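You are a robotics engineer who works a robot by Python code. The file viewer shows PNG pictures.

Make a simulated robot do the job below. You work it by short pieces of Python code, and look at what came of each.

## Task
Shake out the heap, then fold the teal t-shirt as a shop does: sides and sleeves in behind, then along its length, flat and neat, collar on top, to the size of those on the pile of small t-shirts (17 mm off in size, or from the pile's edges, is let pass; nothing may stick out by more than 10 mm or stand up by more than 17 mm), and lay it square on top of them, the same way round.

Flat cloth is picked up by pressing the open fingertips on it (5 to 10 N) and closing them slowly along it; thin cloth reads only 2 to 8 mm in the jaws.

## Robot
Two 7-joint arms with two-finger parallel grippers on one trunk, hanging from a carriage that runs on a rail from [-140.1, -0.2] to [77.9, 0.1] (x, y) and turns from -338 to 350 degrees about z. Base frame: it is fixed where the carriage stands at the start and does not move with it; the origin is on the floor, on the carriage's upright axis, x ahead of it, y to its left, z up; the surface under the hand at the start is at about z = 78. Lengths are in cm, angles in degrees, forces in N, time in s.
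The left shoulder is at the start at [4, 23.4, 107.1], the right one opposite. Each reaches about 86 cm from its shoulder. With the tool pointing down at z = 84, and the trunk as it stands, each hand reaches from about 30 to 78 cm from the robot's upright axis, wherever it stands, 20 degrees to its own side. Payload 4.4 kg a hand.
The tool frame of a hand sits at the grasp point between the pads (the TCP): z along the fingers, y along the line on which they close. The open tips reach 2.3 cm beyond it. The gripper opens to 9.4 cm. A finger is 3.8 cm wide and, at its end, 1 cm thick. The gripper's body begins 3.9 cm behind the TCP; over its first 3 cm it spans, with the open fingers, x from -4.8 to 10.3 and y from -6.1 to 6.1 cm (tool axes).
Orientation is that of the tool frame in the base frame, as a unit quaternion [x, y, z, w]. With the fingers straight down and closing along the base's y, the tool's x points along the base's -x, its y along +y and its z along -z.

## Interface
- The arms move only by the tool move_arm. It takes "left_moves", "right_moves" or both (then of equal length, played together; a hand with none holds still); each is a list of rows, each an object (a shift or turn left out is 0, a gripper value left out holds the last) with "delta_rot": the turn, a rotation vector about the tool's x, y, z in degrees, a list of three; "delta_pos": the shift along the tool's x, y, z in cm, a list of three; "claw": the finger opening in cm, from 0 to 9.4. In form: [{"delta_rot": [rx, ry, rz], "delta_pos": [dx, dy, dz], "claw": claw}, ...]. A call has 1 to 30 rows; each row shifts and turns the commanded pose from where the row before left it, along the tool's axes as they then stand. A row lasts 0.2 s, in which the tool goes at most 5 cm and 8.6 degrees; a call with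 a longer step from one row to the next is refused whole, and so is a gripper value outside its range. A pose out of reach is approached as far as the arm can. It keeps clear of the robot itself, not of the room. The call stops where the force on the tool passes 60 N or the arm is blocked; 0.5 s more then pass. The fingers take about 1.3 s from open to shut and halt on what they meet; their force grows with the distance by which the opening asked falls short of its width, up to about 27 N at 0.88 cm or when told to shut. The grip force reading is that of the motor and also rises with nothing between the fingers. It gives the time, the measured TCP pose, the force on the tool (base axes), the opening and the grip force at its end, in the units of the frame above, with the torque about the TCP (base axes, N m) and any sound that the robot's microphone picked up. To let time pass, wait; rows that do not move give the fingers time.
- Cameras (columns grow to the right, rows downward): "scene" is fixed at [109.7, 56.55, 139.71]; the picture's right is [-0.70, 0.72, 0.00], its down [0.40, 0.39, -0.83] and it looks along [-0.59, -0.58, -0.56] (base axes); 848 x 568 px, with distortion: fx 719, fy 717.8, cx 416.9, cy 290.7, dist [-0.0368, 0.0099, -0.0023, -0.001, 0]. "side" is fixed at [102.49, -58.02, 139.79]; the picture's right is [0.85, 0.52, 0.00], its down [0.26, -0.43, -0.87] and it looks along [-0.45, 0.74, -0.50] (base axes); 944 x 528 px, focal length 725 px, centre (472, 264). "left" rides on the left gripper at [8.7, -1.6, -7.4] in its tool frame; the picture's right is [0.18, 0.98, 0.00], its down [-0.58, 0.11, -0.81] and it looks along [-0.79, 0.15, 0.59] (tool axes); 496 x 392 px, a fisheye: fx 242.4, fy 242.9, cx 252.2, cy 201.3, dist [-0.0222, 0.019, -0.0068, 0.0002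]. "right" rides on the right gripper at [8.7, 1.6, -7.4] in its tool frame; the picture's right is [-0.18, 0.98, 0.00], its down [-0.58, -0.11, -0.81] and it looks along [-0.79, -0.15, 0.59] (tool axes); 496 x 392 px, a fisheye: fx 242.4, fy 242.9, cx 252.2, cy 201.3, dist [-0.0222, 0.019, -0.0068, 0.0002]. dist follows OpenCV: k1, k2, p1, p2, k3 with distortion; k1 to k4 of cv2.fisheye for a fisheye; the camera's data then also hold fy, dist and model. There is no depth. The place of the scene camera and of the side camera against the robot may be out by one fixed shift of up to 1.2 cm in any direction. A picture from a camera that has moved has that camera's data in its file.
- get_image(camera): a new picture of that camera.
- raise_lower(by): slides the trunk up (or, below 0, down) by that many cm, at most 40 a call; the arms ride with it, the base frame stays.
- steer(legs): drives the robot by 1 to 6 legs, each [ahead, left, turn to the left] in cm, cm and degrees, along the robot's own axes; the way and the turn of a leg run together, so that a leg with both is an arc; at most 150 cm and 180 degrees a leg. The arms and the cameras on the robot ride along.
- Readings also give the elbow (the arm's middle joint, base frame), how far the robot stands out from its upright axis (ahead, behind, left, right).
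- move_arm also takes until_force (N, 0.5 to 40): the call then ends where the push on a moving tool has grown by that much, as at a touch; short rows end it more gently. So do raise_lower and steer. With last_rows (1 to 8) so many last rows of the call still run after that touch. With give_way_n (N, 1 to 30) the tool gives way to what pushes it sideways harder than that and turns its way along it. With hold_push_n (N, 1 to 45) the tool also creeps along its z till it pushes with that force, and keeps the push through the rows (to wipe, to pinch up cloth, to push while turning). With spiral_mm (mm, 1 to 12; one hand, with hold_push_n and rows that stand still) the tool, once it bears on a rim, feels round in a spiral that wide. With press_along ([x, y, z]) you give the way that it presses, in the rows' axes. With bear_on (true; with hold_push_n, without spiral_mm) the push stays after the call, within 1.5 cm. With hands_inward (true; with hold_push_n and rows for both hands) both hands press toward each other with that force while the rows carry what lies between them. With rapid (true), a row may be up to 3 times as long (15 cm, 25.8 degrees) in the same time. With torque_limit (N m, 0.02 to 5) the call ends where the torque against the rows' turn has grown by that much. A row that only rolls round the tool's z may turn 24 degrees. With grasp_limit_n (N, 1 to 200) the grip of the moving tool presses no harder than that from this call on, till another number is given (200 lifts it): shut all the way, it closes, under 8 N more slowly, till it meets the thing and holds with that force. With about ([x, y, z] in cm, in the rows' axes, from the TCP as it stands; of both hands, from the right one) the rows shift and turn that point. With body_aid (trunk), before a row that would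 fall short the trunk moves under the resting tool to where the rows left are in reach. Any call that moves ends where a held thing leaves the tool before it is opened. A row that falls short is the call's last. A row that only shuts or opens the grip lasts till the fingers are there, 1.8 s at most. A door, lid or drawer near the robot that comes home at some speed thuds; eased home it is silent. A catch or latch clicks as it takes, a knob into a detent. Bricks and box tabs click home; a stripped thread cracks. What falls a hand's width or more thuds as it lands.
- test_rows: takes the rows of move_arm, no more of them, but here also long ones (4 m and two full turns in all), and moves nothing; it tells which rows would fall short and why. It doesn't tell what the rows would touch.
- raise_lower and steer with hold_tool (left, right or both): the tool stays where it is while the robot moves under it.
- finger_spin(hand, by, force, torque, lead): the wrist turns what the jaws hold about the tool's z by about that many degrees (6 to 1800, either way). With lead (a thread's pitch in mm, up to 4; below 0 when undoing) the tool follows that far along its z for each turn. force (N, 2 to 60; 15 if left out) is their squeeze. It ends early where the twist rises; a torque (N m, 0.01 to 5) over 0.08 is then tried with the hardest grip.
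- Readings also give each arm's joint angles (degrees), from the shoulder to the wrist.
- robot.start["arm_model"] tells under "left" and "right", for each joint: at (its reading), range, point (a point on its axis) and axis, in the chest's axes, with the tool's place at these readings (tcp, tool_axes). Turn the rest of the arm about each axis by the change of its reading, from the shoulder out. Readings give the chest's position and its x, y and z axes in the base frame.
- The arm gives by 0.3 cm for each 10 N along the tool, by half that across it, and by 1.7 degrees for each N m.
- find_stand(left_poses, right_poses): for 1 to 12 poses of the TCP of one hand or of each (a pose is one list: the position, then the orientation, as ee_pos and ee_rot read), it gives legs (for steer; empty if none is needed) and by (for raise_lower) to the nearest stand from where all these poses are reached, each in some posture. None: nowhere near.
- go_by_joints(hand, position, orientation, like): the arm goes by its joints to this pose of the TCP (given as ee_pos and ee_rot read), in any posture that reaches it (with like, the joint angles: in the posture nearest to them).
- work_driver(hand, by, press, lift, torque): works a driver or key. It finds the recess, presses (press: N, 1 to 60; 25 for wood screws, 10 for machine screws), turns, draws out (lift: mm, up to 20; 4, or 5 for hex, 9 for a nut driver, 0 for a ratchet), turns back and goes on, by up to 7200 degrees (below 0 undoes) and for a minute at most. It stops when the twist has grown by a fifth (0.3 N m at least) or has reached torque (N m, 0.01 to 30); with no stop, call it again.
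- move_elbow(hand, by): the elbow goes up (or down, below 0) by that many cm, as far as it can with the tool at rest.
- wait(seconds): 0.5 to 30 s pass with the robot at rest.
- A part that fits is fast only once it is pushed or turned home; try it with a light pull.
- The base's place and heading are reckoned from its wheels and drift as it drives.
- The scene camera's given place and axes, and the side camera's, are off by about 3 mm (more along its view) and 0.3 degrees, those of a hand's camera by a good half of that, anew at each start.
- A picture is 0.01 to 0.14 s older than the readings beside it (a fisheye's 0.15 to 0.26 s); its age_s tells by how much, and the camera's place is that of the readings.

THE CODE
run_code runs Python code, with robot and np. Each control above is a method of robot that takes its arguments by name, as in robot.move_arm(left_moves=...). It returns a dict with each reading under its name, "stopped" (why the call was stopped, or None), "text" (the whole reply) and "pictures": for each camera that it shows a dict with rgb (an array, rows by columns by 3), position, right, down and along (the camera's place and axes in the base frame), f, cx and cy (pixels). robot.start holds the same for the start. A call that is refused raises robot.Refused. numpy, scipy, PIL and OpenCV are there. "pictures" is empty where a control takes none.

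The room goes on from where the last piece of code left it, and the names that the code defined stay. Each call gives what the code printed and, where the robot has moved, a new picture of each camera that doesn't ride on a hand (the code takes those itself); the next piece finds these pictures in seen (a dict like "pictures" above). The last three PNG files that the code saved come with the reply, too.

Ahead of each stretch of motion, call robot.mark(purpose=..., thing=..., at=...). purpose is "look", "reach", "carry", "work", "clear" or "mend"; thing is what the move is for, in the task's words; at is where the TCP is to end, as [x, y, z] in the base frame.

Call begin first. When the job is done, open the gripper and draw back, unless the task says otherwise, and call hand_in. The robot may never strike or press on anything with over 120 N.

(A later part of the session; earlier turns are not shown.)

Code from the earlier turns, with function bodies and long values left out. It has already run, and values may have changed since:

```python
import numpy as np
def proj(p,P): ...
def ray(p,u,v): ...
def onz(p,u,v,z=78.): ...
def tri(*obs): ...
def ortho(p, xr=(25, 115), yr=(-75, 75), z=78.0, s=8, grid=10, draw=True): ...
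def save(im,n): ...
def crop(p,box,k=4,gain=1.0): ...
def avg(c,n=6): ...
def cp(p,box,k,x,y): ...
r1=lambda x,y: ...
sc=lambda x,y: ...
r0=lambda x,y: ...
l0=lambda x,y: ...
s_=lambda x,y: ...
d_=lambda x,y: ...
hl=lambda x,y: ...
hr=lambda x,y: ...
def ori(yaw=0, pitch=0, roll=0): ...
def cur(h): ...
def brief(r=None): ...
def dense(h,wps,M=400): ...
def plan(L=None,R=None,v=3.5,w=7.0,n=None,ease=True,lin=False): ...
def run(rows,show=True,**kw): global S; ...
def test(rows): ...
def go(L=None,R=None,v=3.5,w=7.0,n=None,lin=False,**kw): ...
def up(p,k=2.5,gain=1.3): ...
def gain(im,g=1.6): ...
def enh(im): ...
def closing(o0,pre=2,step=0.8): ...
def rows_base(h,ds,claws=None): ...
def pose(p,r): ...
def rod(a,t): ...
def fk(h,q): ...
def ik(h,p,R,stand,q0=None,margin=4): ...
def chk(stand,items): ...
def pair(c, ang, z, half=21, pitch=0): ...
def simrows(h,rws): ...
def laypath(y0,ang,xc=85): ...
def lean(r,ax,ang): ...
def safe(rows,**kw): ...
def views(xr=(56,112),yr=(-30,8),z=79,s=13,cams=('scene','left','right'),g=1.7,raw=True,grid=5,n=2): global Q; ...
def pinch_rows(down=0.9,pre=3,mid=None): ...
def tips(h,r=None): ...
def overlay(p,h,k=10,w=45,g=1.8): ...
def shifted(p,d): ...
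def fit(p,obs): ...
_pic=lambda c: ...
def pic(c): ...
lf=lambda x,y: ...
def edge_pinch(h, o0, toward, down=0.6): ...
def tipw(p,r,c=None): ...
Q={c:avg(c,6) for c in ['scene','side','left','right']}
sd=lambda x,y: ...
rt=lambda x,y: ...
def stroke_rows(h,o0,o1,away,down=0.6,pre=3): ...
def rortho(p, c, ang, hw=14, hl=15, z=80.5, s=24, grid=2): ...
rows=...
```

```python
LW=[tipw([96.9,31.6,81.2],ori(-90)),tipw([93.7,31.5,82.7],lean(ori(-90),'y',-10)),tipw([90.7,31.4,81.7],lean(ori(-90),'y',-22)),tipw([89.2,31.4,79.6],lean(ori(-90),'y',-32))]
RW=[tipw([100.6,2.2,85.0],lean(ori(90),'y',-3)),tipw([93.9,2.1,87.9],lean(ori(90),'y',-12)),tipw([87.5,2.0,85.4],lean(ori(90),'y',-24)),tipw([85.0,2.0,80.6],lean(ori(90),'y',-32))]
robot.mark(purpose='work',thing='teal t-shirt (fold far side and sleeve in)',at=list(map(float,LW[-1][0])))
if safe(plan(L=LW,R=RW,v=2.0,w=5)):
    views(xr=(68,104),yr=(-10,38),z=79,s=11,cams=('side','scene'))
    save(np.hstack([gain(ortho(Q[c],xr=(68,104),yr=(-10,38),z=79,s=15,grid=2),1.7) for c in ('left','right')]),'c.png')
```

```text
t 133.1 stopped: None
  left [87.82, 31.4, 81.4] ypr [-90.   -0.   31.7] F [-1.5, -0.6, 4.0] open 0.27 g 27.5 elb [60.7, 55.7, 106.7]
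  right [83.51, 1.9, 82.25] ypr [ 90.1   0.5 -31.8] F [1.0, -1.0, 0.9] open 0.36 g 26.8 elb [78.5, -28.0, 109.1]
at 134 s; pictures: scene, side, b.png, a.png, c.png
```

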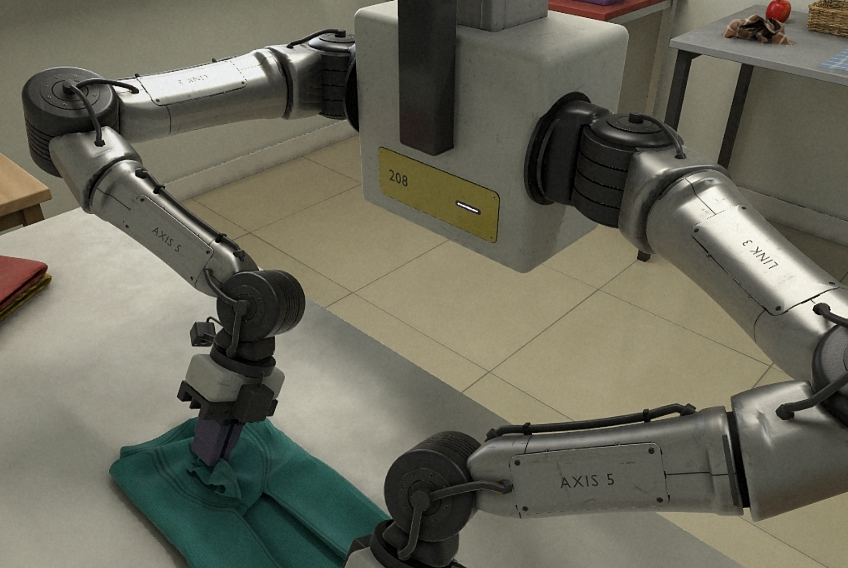

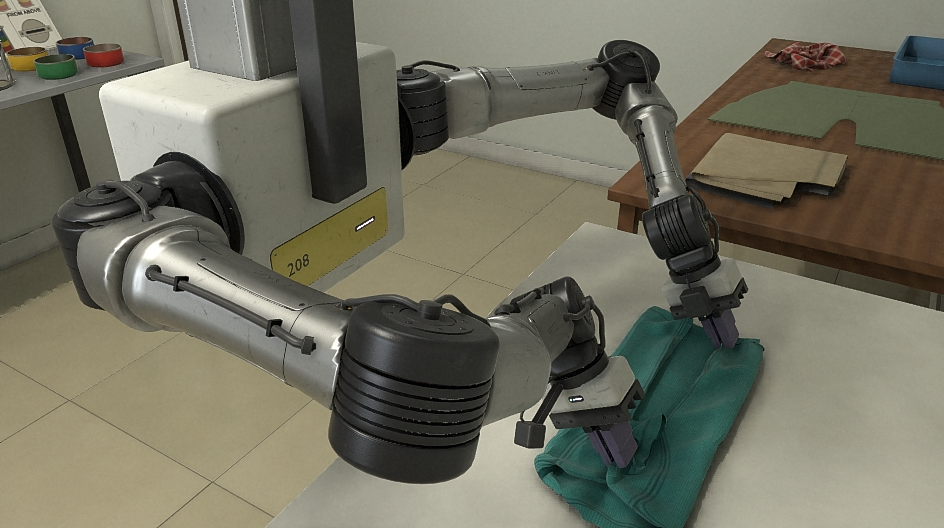

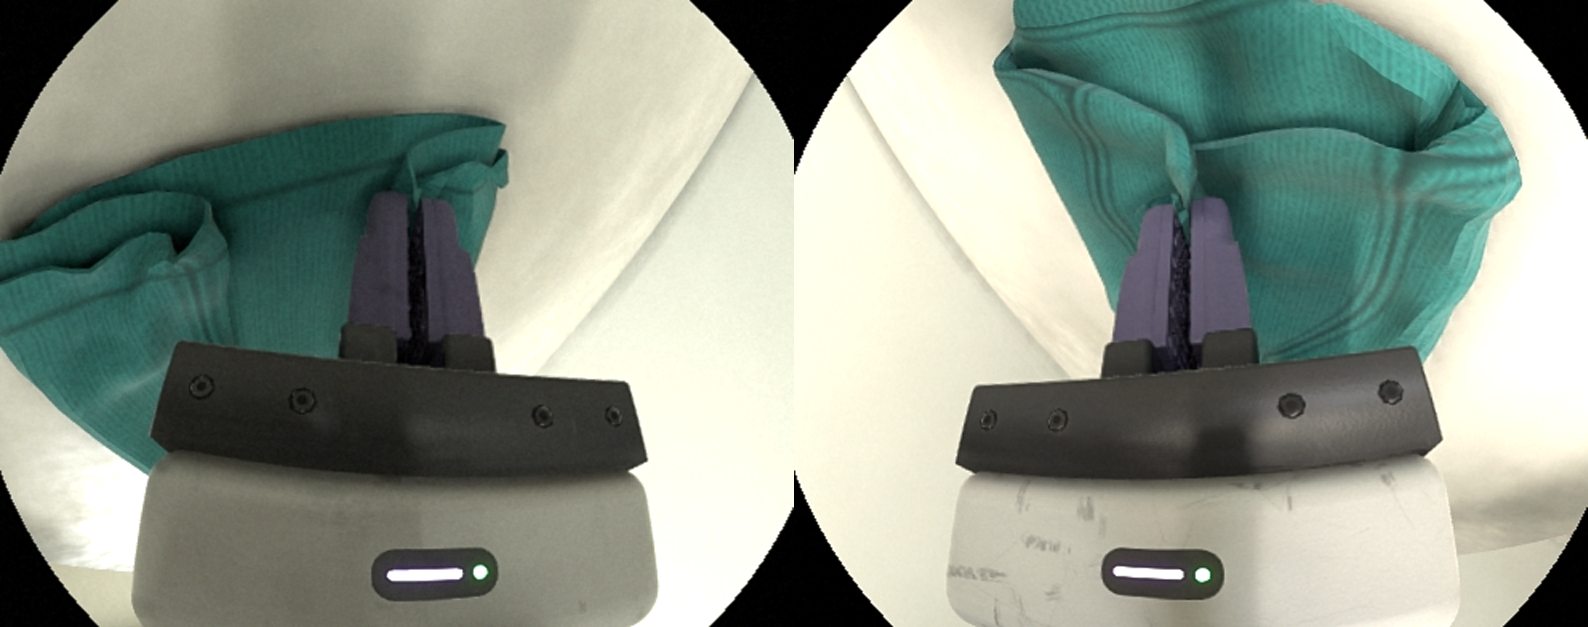

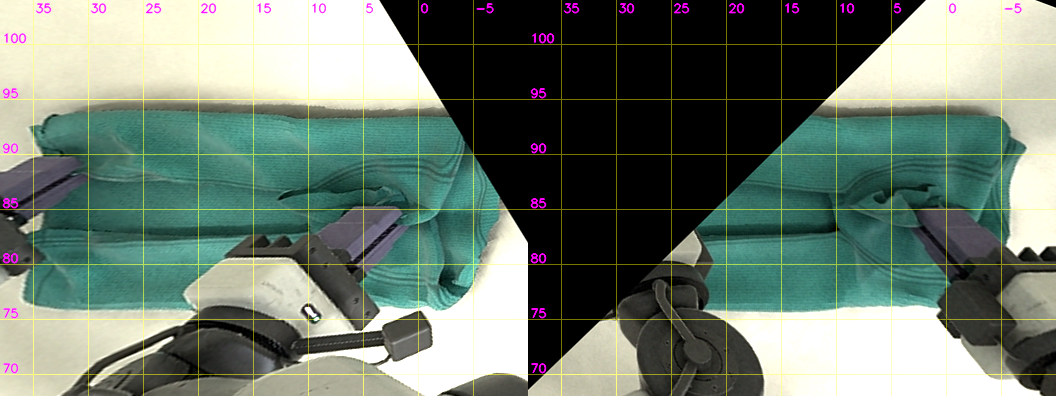

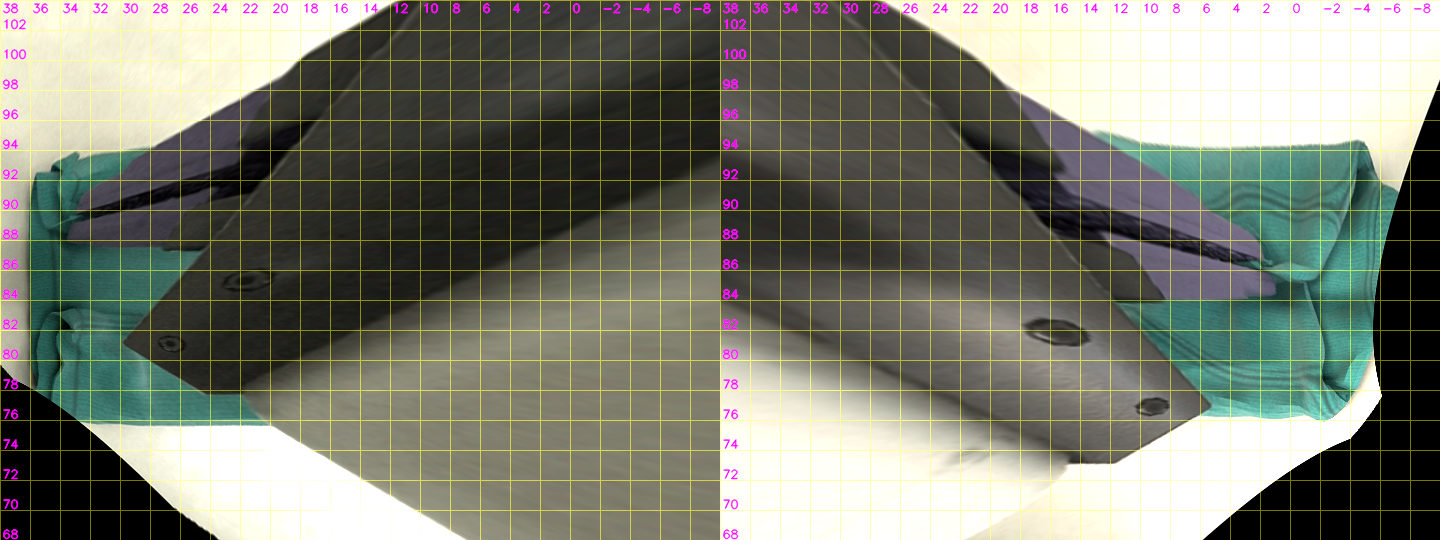

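```python
robot.mark(purpose='clear',thing='teal t-shirt',at=[85,30,96])
LW=[tipw([86.7,31.4,82.6],lean(ori(-90),'y',-32)),([86,30,96],ori(-90))]
RW=[tipw([82.2,1.9,83.8],lean(ori(90),'y',-32)),([83,-5,95],ori(90))]
rows=plan(L=LW,R=RW,v=3.2)
rows['left_moves']=[{'claw':2.0}]+rows['left_moves'];rows['right_moves']=[{'claw':2.4}]+rows['right_moves']
if safe(rows):
    views(xr=(68,104),yr=(-10,38),z=79,s=11,cams=('side','scene'),n=4)
    save(np.hstack([crop(Q['scene'],(90,380,330,568),3.4,2.2),crop(Q['right'],(140,20,380,208),3.4,1.7)]),'c.png')
```

```text
t 137.3 stopped: None
  left [85.96, 29.96, 95.9] ypr [-90.2  -0.2   0.3] F [-0.7, 0.4, 0.3] open 1.98 g 0.0 elb [63.1, 53.3, 114.1]
  right [82.97, -5.0, 95.04] ypr [90.  -0.1 -0.1] F [0.6, 1.0, 0.0] open 2.37 g 0.0 elb [75.6, -36.6, 114.6]
at 137 s; pictures: scene, side, b.png, a.png, c.png
```

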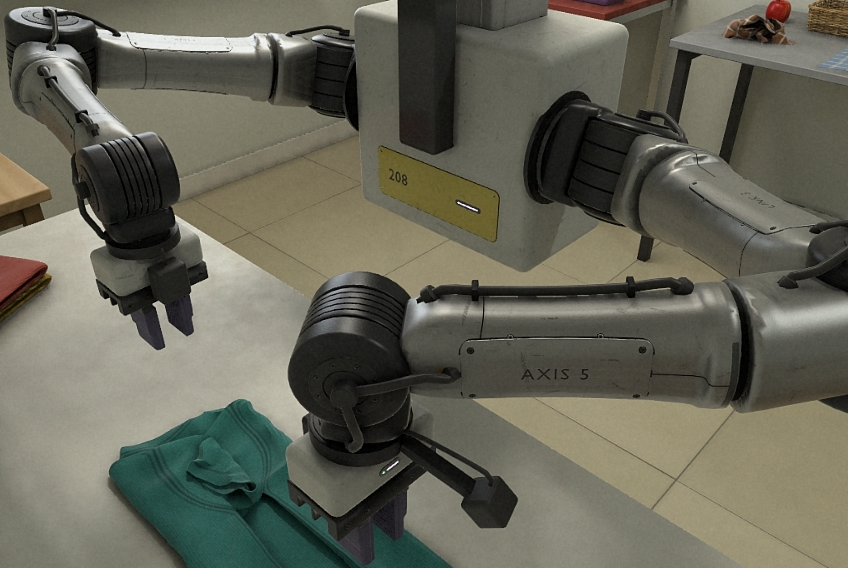

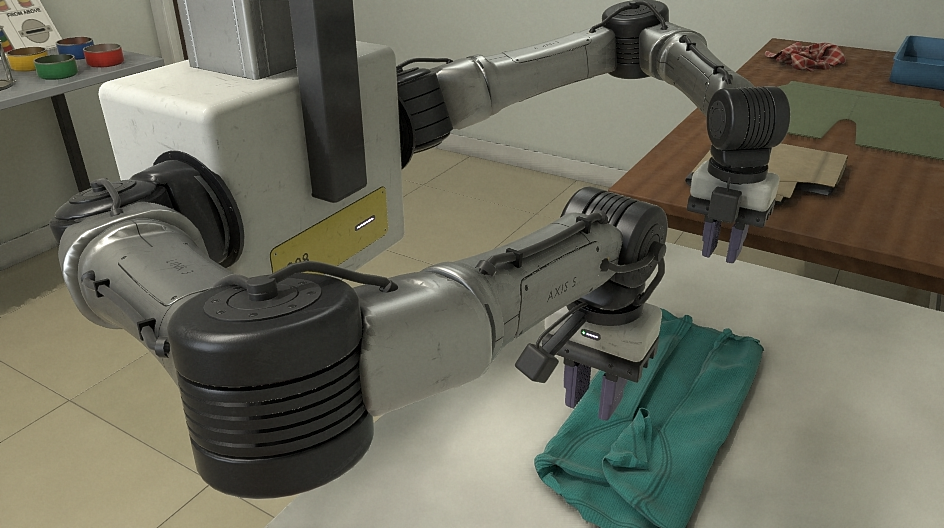

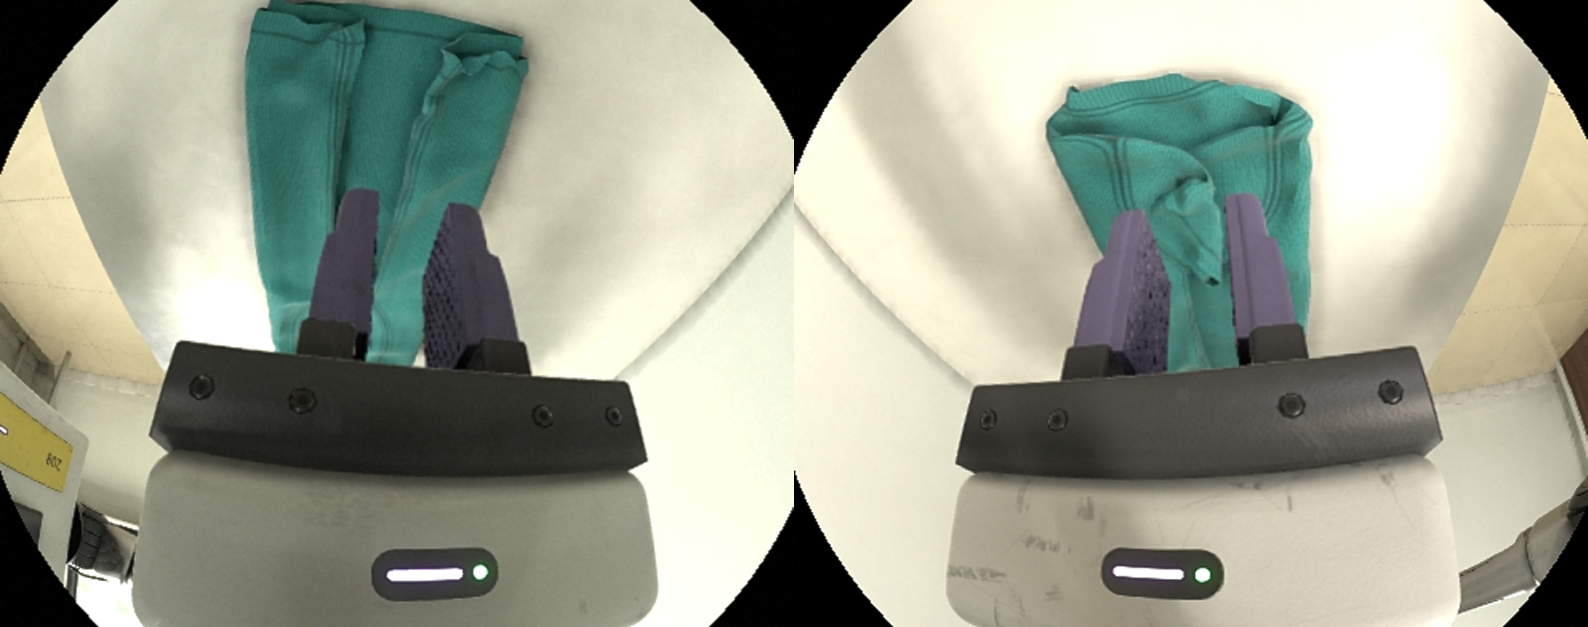

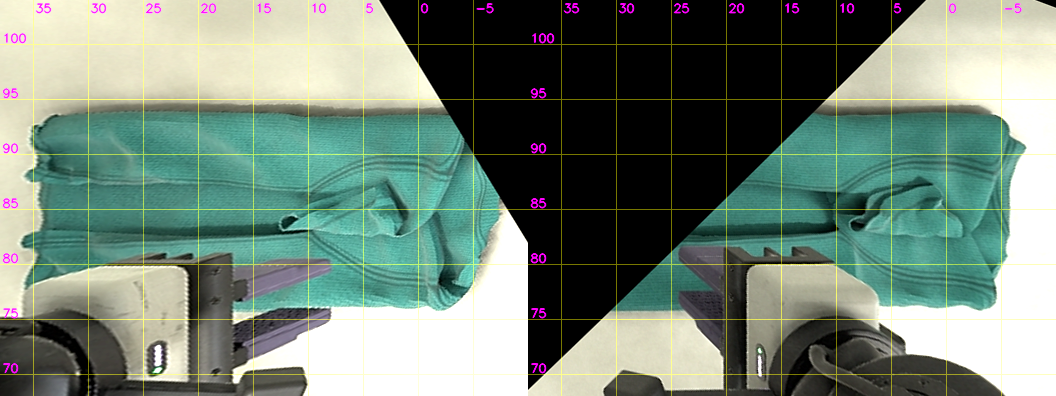

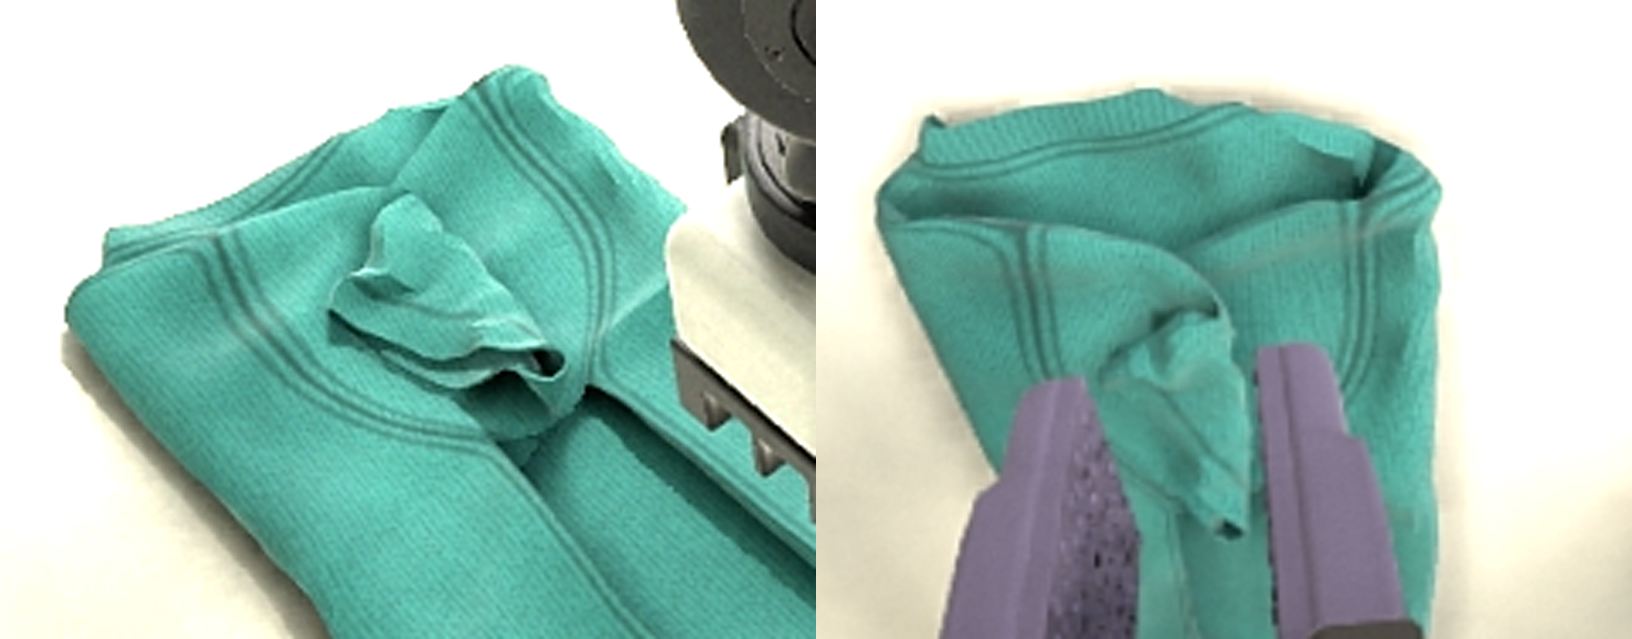

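```python
robot.mark(purpose='mend',thing='teal t-shirt (turned-back cuff)',at=[90.2,4.2,81])
r_=lean(ori(90),'y',5)
if safe(plan(R=[([90.8,3.6,87],r_,0.6),([90.5,4.2,81.8],r_)],v=3.5,w=8)):
    Q0=pic('right')
    run({'right_moves':stroke_rows('right',0.6,9.4,[-1,0,0],0.6)},hold_push_n=4)
    views(xr=(68,104),yr=(-10,38),z=79,s=11,cams=('side','scene'))
    save(np.hstack([up(Q0,1.6,1.6),up(Q['right'],1.6,1.6)]),'b.png')
```

```text
t 139.3 stopped: None
  left [85.97, 29.92, 95.91] ypr [-90.2  -0.2   0.3] F [-0.9, -0.3, 0.8] open 1.98 g 0.0 elb [63.2, 53.3, 114.1]
  right [90.56, 4.18, 81.69] ypr [90.1 -0.1  4.9] F [0.8, 0.1, 0.3] open 0.54 g 0.1 elb [78.8, -24.7, 105.6]
t 142.2 stopped: None
  left [86.04, 29.92, 95.94] ypr [-90.2  -0.2   0.3] F [-1.0, -0.4, 1.3] open 1.98 g 0.1 elb [63.2, 53.3, 114.1]
  right [86.24, 4.18, 81.22] ypr [89.9 -0.1  4.6] F [2.3, -1.1, 3.2] open 9.36 g 0.1 elb [78.7, -26.2, 105.5]
at 142 s; pictures: scene, side, a.png, b.png
```

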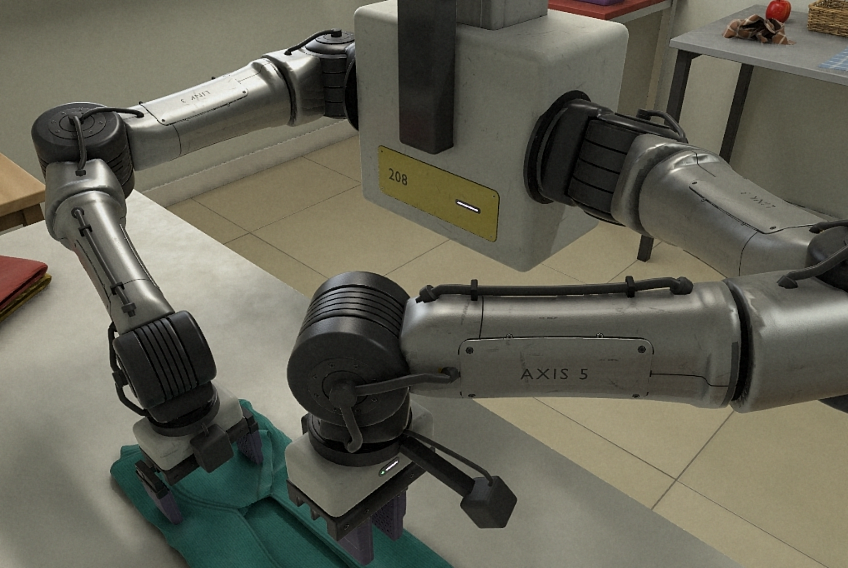

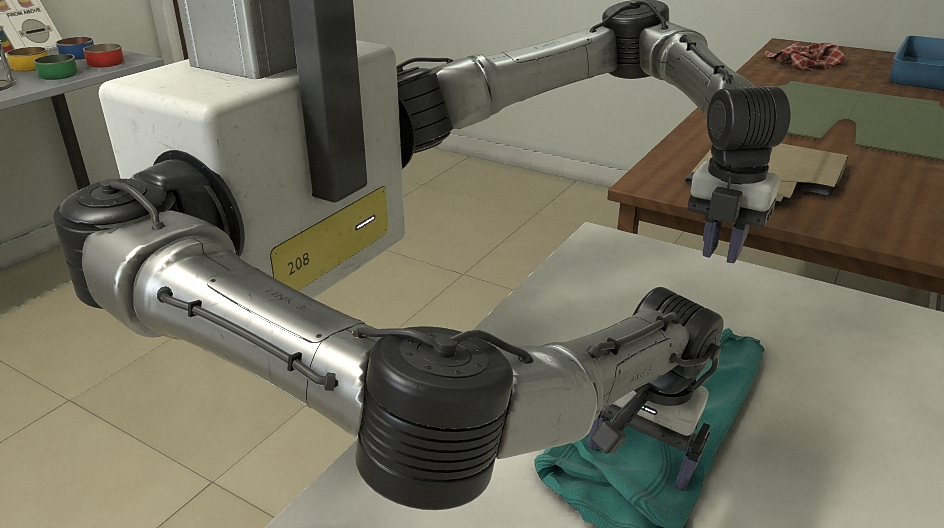

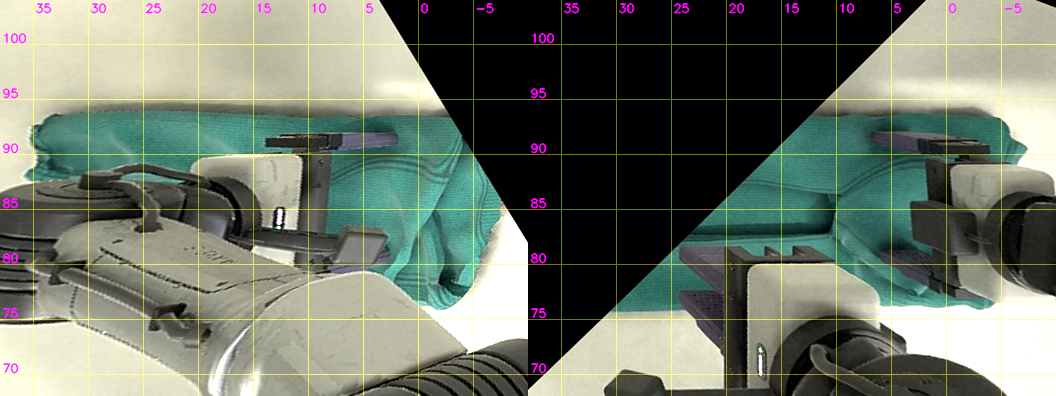

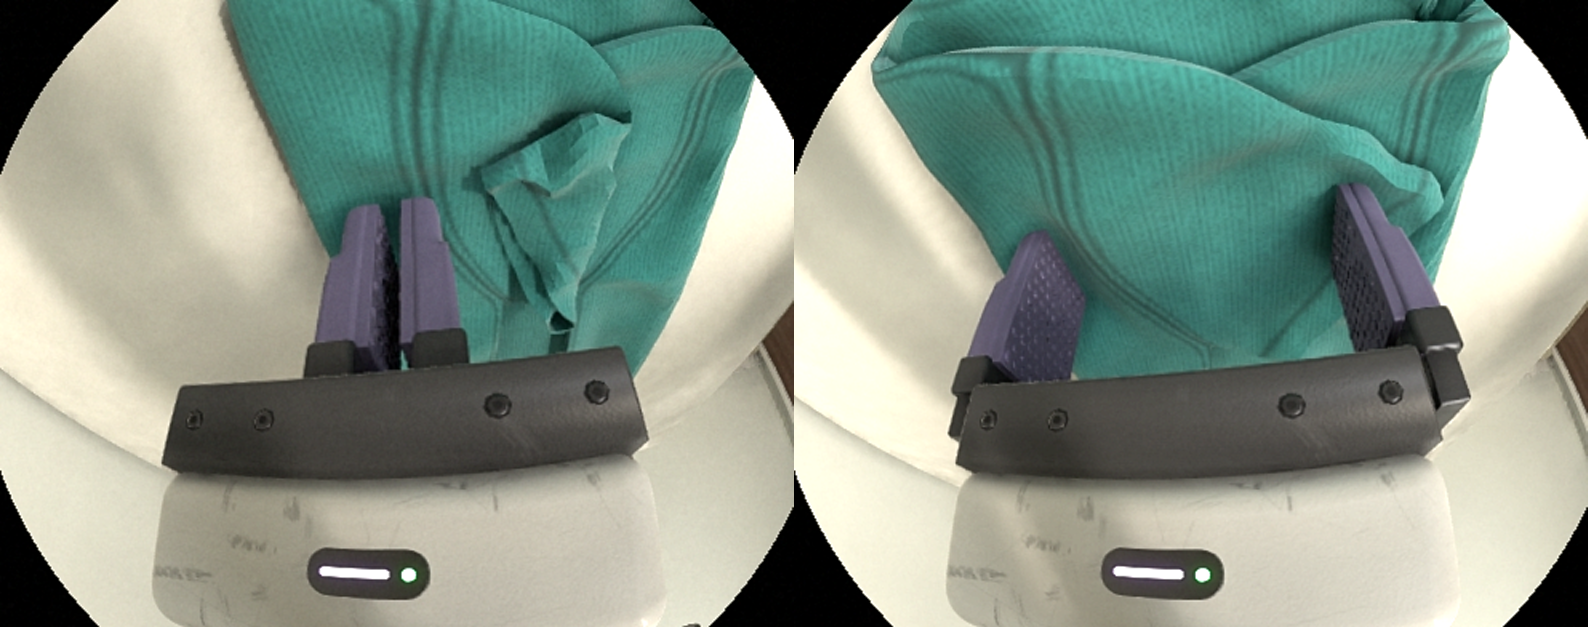

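```python
robot.mark(purpose='reach',thing='teal t-shirt (collar end)',at=[84,-9,93])
if safe(plan(R=[([86,3.5,86.5],ori(90)),([84,-9,93],ori(90),5)],v=3.5,w=8)):
    views(xr=(68,104),yr=(-10,38),z=79,s=15,cams=('side','scene'),n=6)
    save(np.hstack([crop(Q['side'],(520,290,780,528),3.2,1.9),crop(Q['scene'],(90,330,350,568),3.2,2.2)]),'c.png')
```

```text
t 144.3 stopped: None
  left [85.98, 29.94, 95.92] ypr [-90.2  -0.2   0.3] F [-0.6, -0.2, 1.1] open 1.98 g 0.0 elb [63.1, 53.3, 114.1]
  right [83.88, -8.98, 92.87] ypr [90.  -0.   0.3] F [1.6, 0.9, -0.5] open 5.04 g 0.2 elb [74.4, -40.0, 113.0]
at 144 s; pictures: scene, side, b.png, a.png, c.png
```

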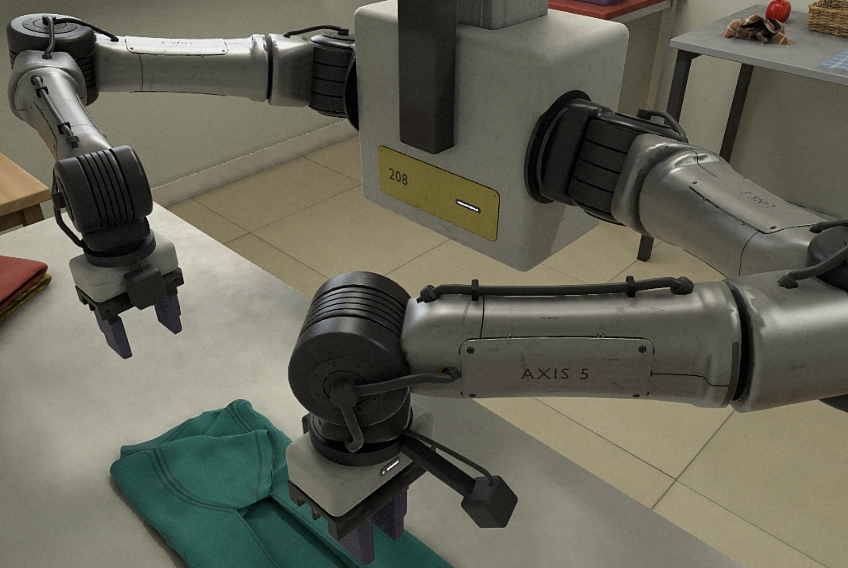

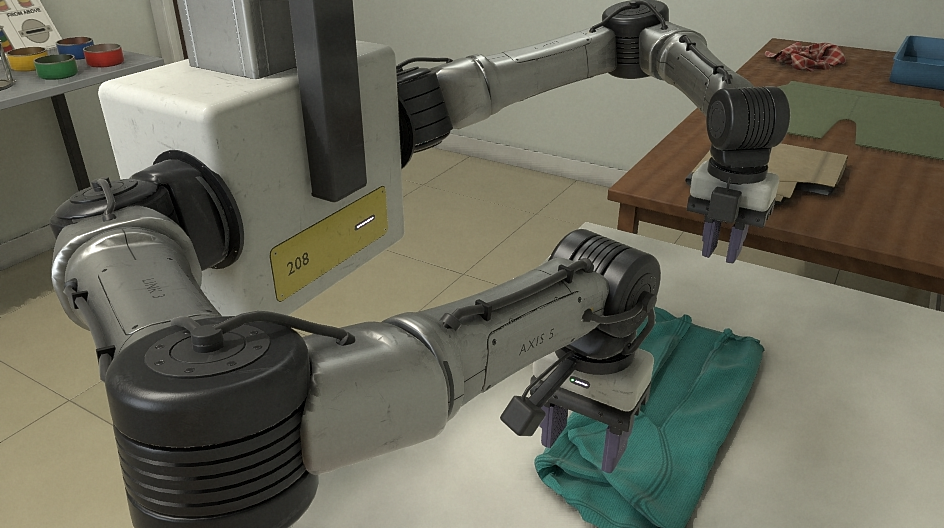

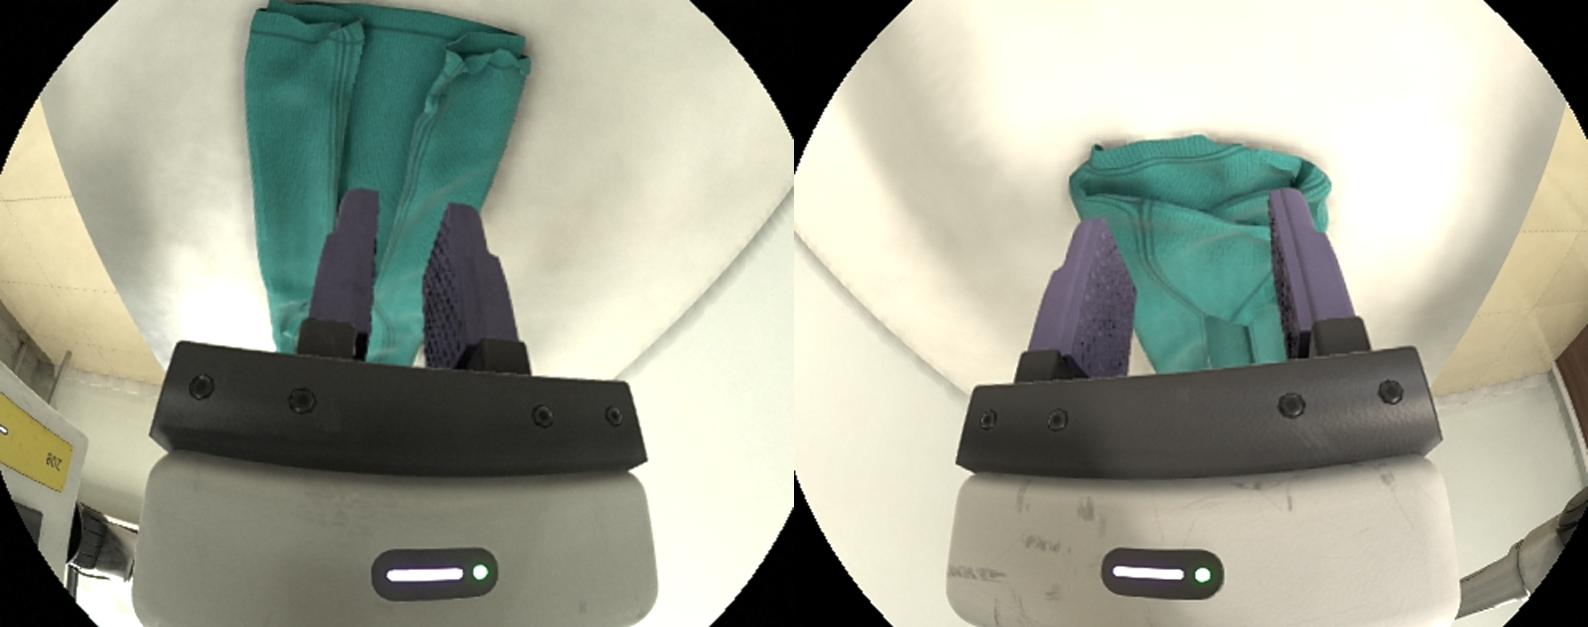

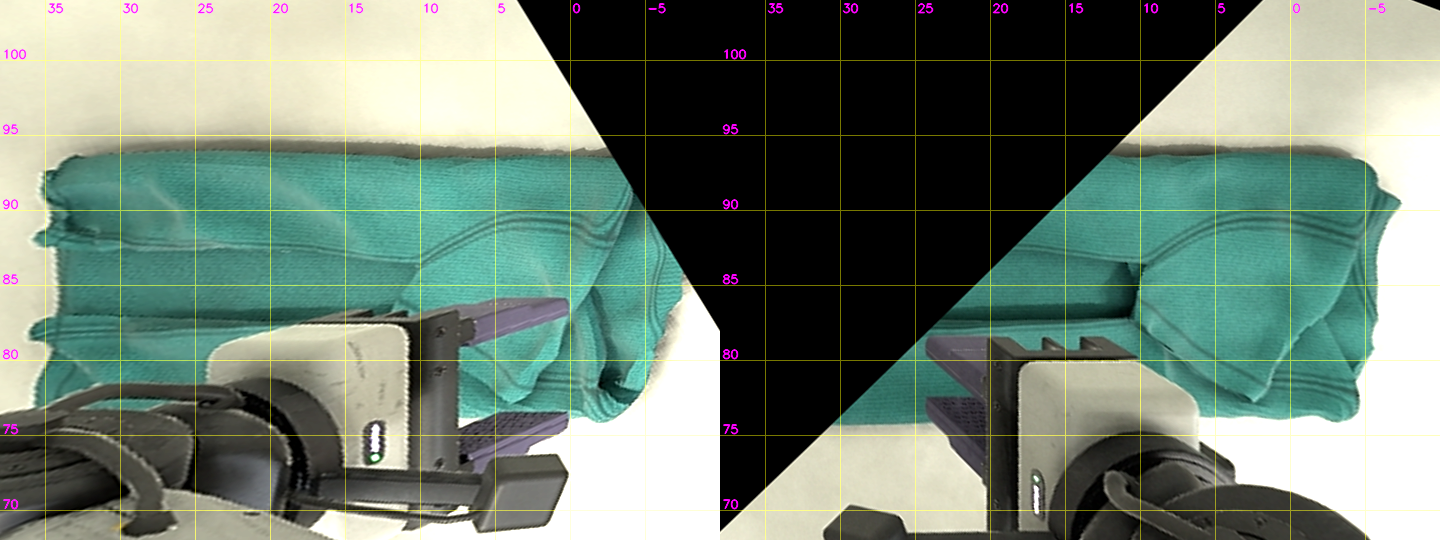

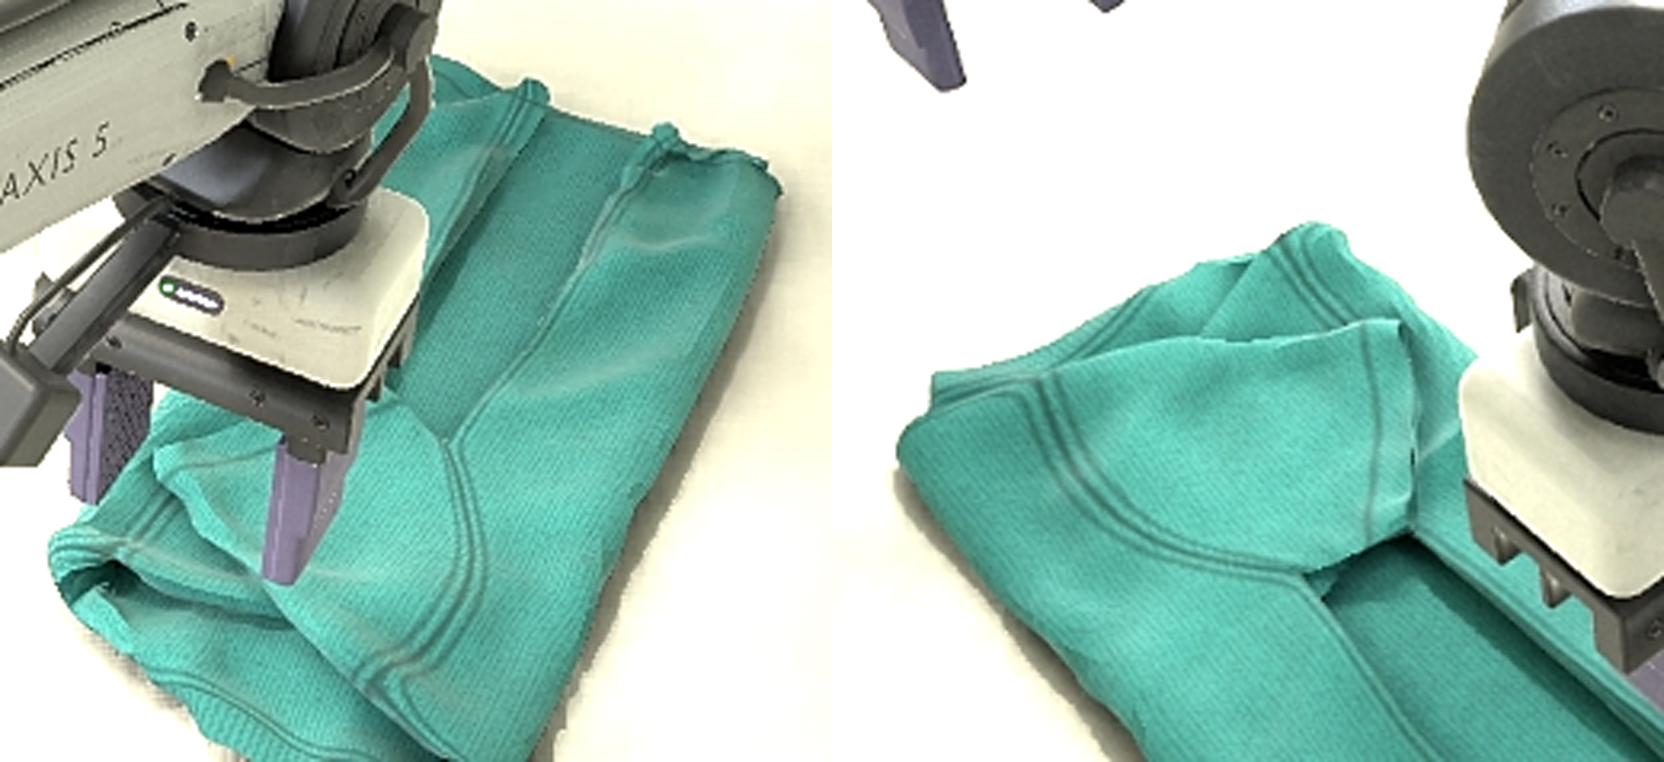

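```python
sd=lambda x,y:cp(Q['side'],(520,290),3.2,x,y)
sc=lambda x,y:cp(Q['scene'],(90,330),3.2,x-832,y)
R_=lambda x,y:(Q['right'],(x-794)/1.6,y/1.6)
L_=lambda x,y:(Q['left'],x/1.6,y/1.6)
print('underarm far',tri(sd(445,440),sc(1302,578),R_(1206,316)))
print('cuff top',tri(sd(158,455),sc(1397,322)))
print('far seam top',tri(sd(365,682),sc(1045,380),R_(1142,200)))
print('near loop',tri(sd(65,535),sc(1305,228),R_(1328,175)))
print('neck pt',tri(sc(933,373),R_(1095,146)))
print('hem near flap',tri(sd(535,85),L_(358,27)))
print('hem far flap',tri(sd(665,130),L_(452,60)))
print('hem far corner',tri(sd(765,162),L_(524,38)),tri(sd(781,190),L_(528,62)))
save(np.hstack([gain(ortho(Q['left'],xr=(72,98),yr=(24,40),z=78.6,s=30,grid=2),1.9),gain(ortho(Q['right'],xr=(72,98),yr=(-10,6),z=78.8,s=30,grid=2),1.7)]),'a.png')
save(crop(Q['right'],(160,70,350,160),7,1.7),'b.png')
```

```text
underarm far (array([86.47,  9.88, 79.25]), [0.14, 0.05, 0.1])
cuff top (array([77.62,  3.04, 79.7 ]), [0.01, 0.01])
far seam top (array([88.23, -3.56, 79.83]), [0.24, 0.15, 0.34])
near loop (array([76.8 , -3.45, 80.  ]), [0.57, 0.42, 0.59])
neck pt (array([90.48, -7.85, 78.62]), [0.05, 0.05])
hem near flap (array([82.46, 34.24, 79.87]), [0.27, 0.27])
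hem far flap (array([88.34, 33.25, 80.2 ]), [0.03, 0.03])
hem far corner (array([92.51, 35.63, 78.57]), [0.09, 0.09]) (array([93.47, 34.1 , 78.35]), [0.01, 0.01])
at 144 s; pictures: a.png, b.png
```

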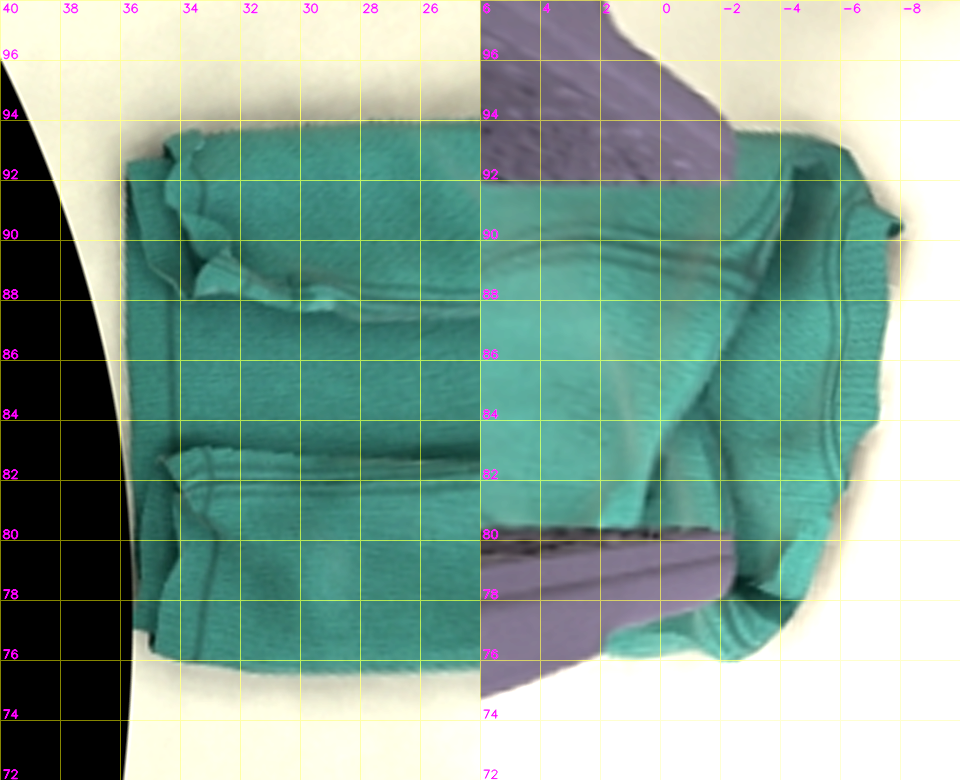

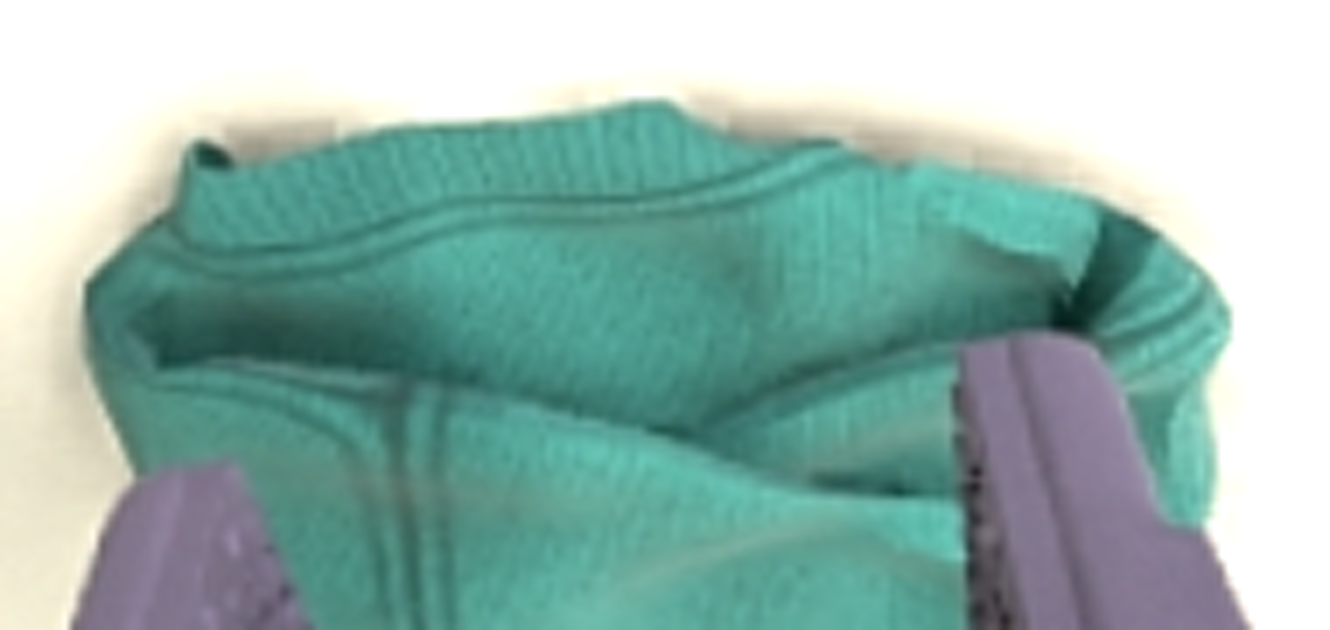

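```python
XL,XR=91.2,78.3
def two(y,z,ln,out=0,xl=None,xr=None):
    # ln>0: fingers point to +y
    return (tipw([xl or XL,y,z],lean(ori(180,-out),'x',ln)),tipw([xr or XR,y,z],lean(ori(0,-out),'x',ln)))
FW=[two(34.2,78.4,0),two(24.7,89,4),two(13.6,95.3,14),two(3.5,89.2,26),two(-1.6,80.8,35)]
def chkpath(st,W):
    out=[]
    for k,h in enumerate(('left','right')):
        q=None;e=[]
        for w in W:
            q,er,pts=ik(h,w[k][0],w[k][1],st,q0=q,margin=5);e.append(round(er,1))
        out.append(e)
    return out
for st in [(37,10,107),(37,15,107),(43,12,110),(43,16,110),(47,13,112),(47,16,115),(47,19,115),(50,18,117)]:
    print(st,chkpath(st,FW))
```

```text
(37, 10, 107) [[0.0, 0.0, 0.0, 0.0, 0.8], [4.4, 0.0, 0.0, 0.0, 0.0]]
(37, 15, 107) [[0.0, 0.0, 0.0, 0.0, 3.7], [0.4, 0.0, 0.0, 0.0, 0.0]]
(43, 12, 110) [[0.0, 0.0, 0.0, 0.0, 0.0], [3.2, 0.0, 0.0, 0.0, 0.0]]
(43, 16, 110) [[0.0, 0.0, 0.0, 0.0, 2.1], [0.0, 0.0, 0.0, 0.3, 0.5]]
(47, 13, 112) [[0.0, 0.0, 0.0, 0.0, 0.0], [3.4, 0.0, 0.0, 1.7, 1.6]]
(47, 16, 115) [[0.0, 0.0, 0.0, 0.0, 1.1], [0.7, 0.0, 0.0, 2.1, 0.8]]
(47, 19, 115) [[0.0, 0.0, 0.0, 0.0, 2.7], [0.0, 0.0, 0.0, 3.1, 1.7]]
(50, 18, 117) [[0.0, 0.0, 0.0, 0.0, 1.5], [0.2, 0.0, 0.0, 4.0, 2.0]]
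at 144 s; pictures: none, as the robot has not moved
```

```python
robot.mark(purpose='reach',thing='teal t-shirt (hem)',at=[91.2,34.2,80.8])
S=robot.steer(legs=[[4,0,0],[0,0,15]]);brief();print(S['chest position'],S['robot x, y, heading'],S['left_joint angles'],S['right_joint angles'])
for xl,xr,out in [(91.2,78.3,0),(91.6,77.9,0),(91.6,77.9,4),(91.6,77.9,8)]:
    rows=plan(L=[([xl+3,37,93],ori(-140),4.4),([xl,34.2,86],ori(180,-out)),([xl,34.2,81.6],ori(180,-out))],R=[([xr,24,92],ori(30),4.4),([xr,34.2,86],ori(0,-out)),([xr,34.2,81.6],ori(0,-out))],v=4,w=8)
    print(xl,xr,out,len(rows['left_moves']),robot.test_rows(**rows)['text'])
```

```text
t 146.3 stopped: None
  left [80.44, 41.66, 95.92] ypr [-75.   -0.1   0.2] F [-0.8, -0.3, 0.6] open 1.98 g 0.0 elb [52.4, 58.2, 114.1]
  right [88.55, 3.56, 92.85] ypr [105.    0.    0.3] F [0.9, 0.2, -0.3] open 5.04 g 0.1 elb [87.5, -28.9, 113.0]
[41.14, 0.16, 107.2] [41.29, -0.04, 15.0] [109.8, 56.9, -107.7, 110.1, 99.5, -85.6, -38.9] [100.8, 31.0, -100.3, 110.6, 97.4, -82.5, -11.7]
91.2 78.3 0 17 every row is in reach
91.6 77.9 0 17 every row is in reach
91.6 77.9 4 17 every row is in reach
91.6 77.9 8 18 left hand would fall short: row 16 (row 16: the arm would meet the other arm; short by 1.1 cm and 4.0 degrees; another posture of the arm reaches the last pose; with body_aid the robot looks for a place from which the rows are in reach)
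right hand would fall short: row 15, 16 (row 15: the arm would meet the other arm; short by 1.1 cm and 3.0 degrees; the last pose is in reach with the trunk moved by 5.0 cm; with body_aid the robot looks for a place from which the rows are in reach)
at 146 s; pictures: scene, side
```

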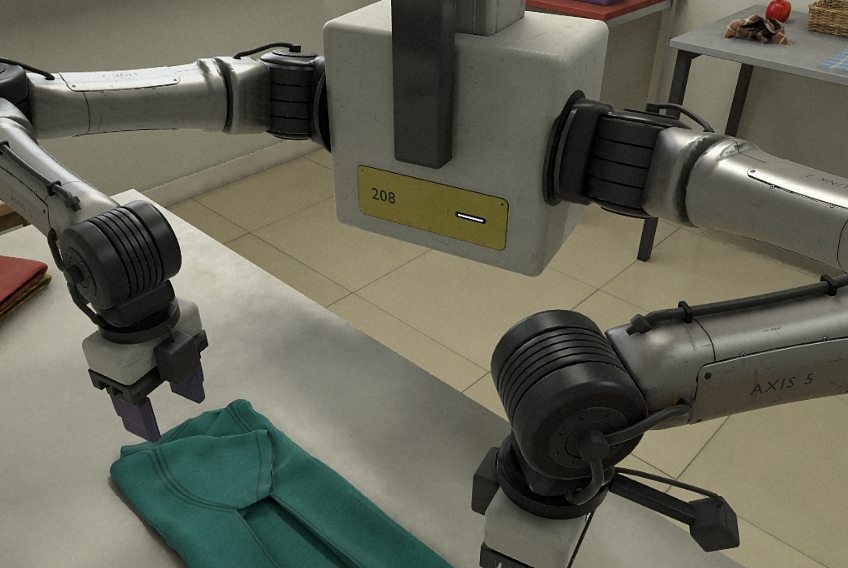

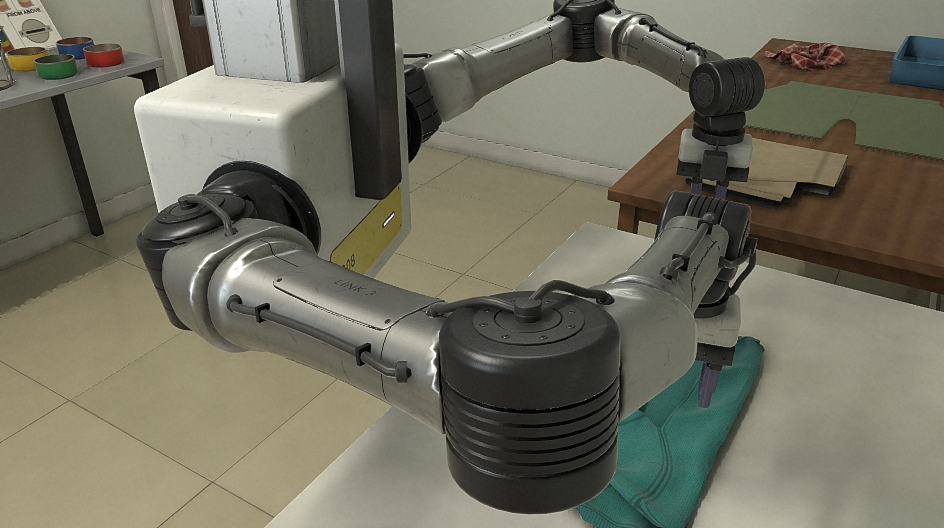

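```python
rows=plan(L=[([XL+3,37,93],ori(-140),4.4),([XL,34.2,86],ori(180)),([XL,34.2,81.8],ori(180))],R=[([XR,24,92],ori(30),4.4),([XR,34.2,86],ori(0)),([XR,34.2,81.8],ori(0))],v=4,w=8)
if safe(rows): views(xr=(68,104),yr=(-10,40),z=78.8,s=14,cams=('left','right'))
```

```text
t 150.2 stopped: None
  left [91.25, 34.12, 81.76] ypr [-1.8e+02 -0.0e+00 -1.0e-01] F [-0.7, 0.6, 0.8] open 4.38 g 0.1 elb [64.7, 51.1, 106.6]
  right [78.26, 34.1, 81.76] ypr [0.1 0.2 0.1] F [0.3, 1.1, -0.1] open 4.44 g 0.0 elb [79.9, 2.7, 106.9]
at 150 s; pictures: scene, side, b.png, a.png
```

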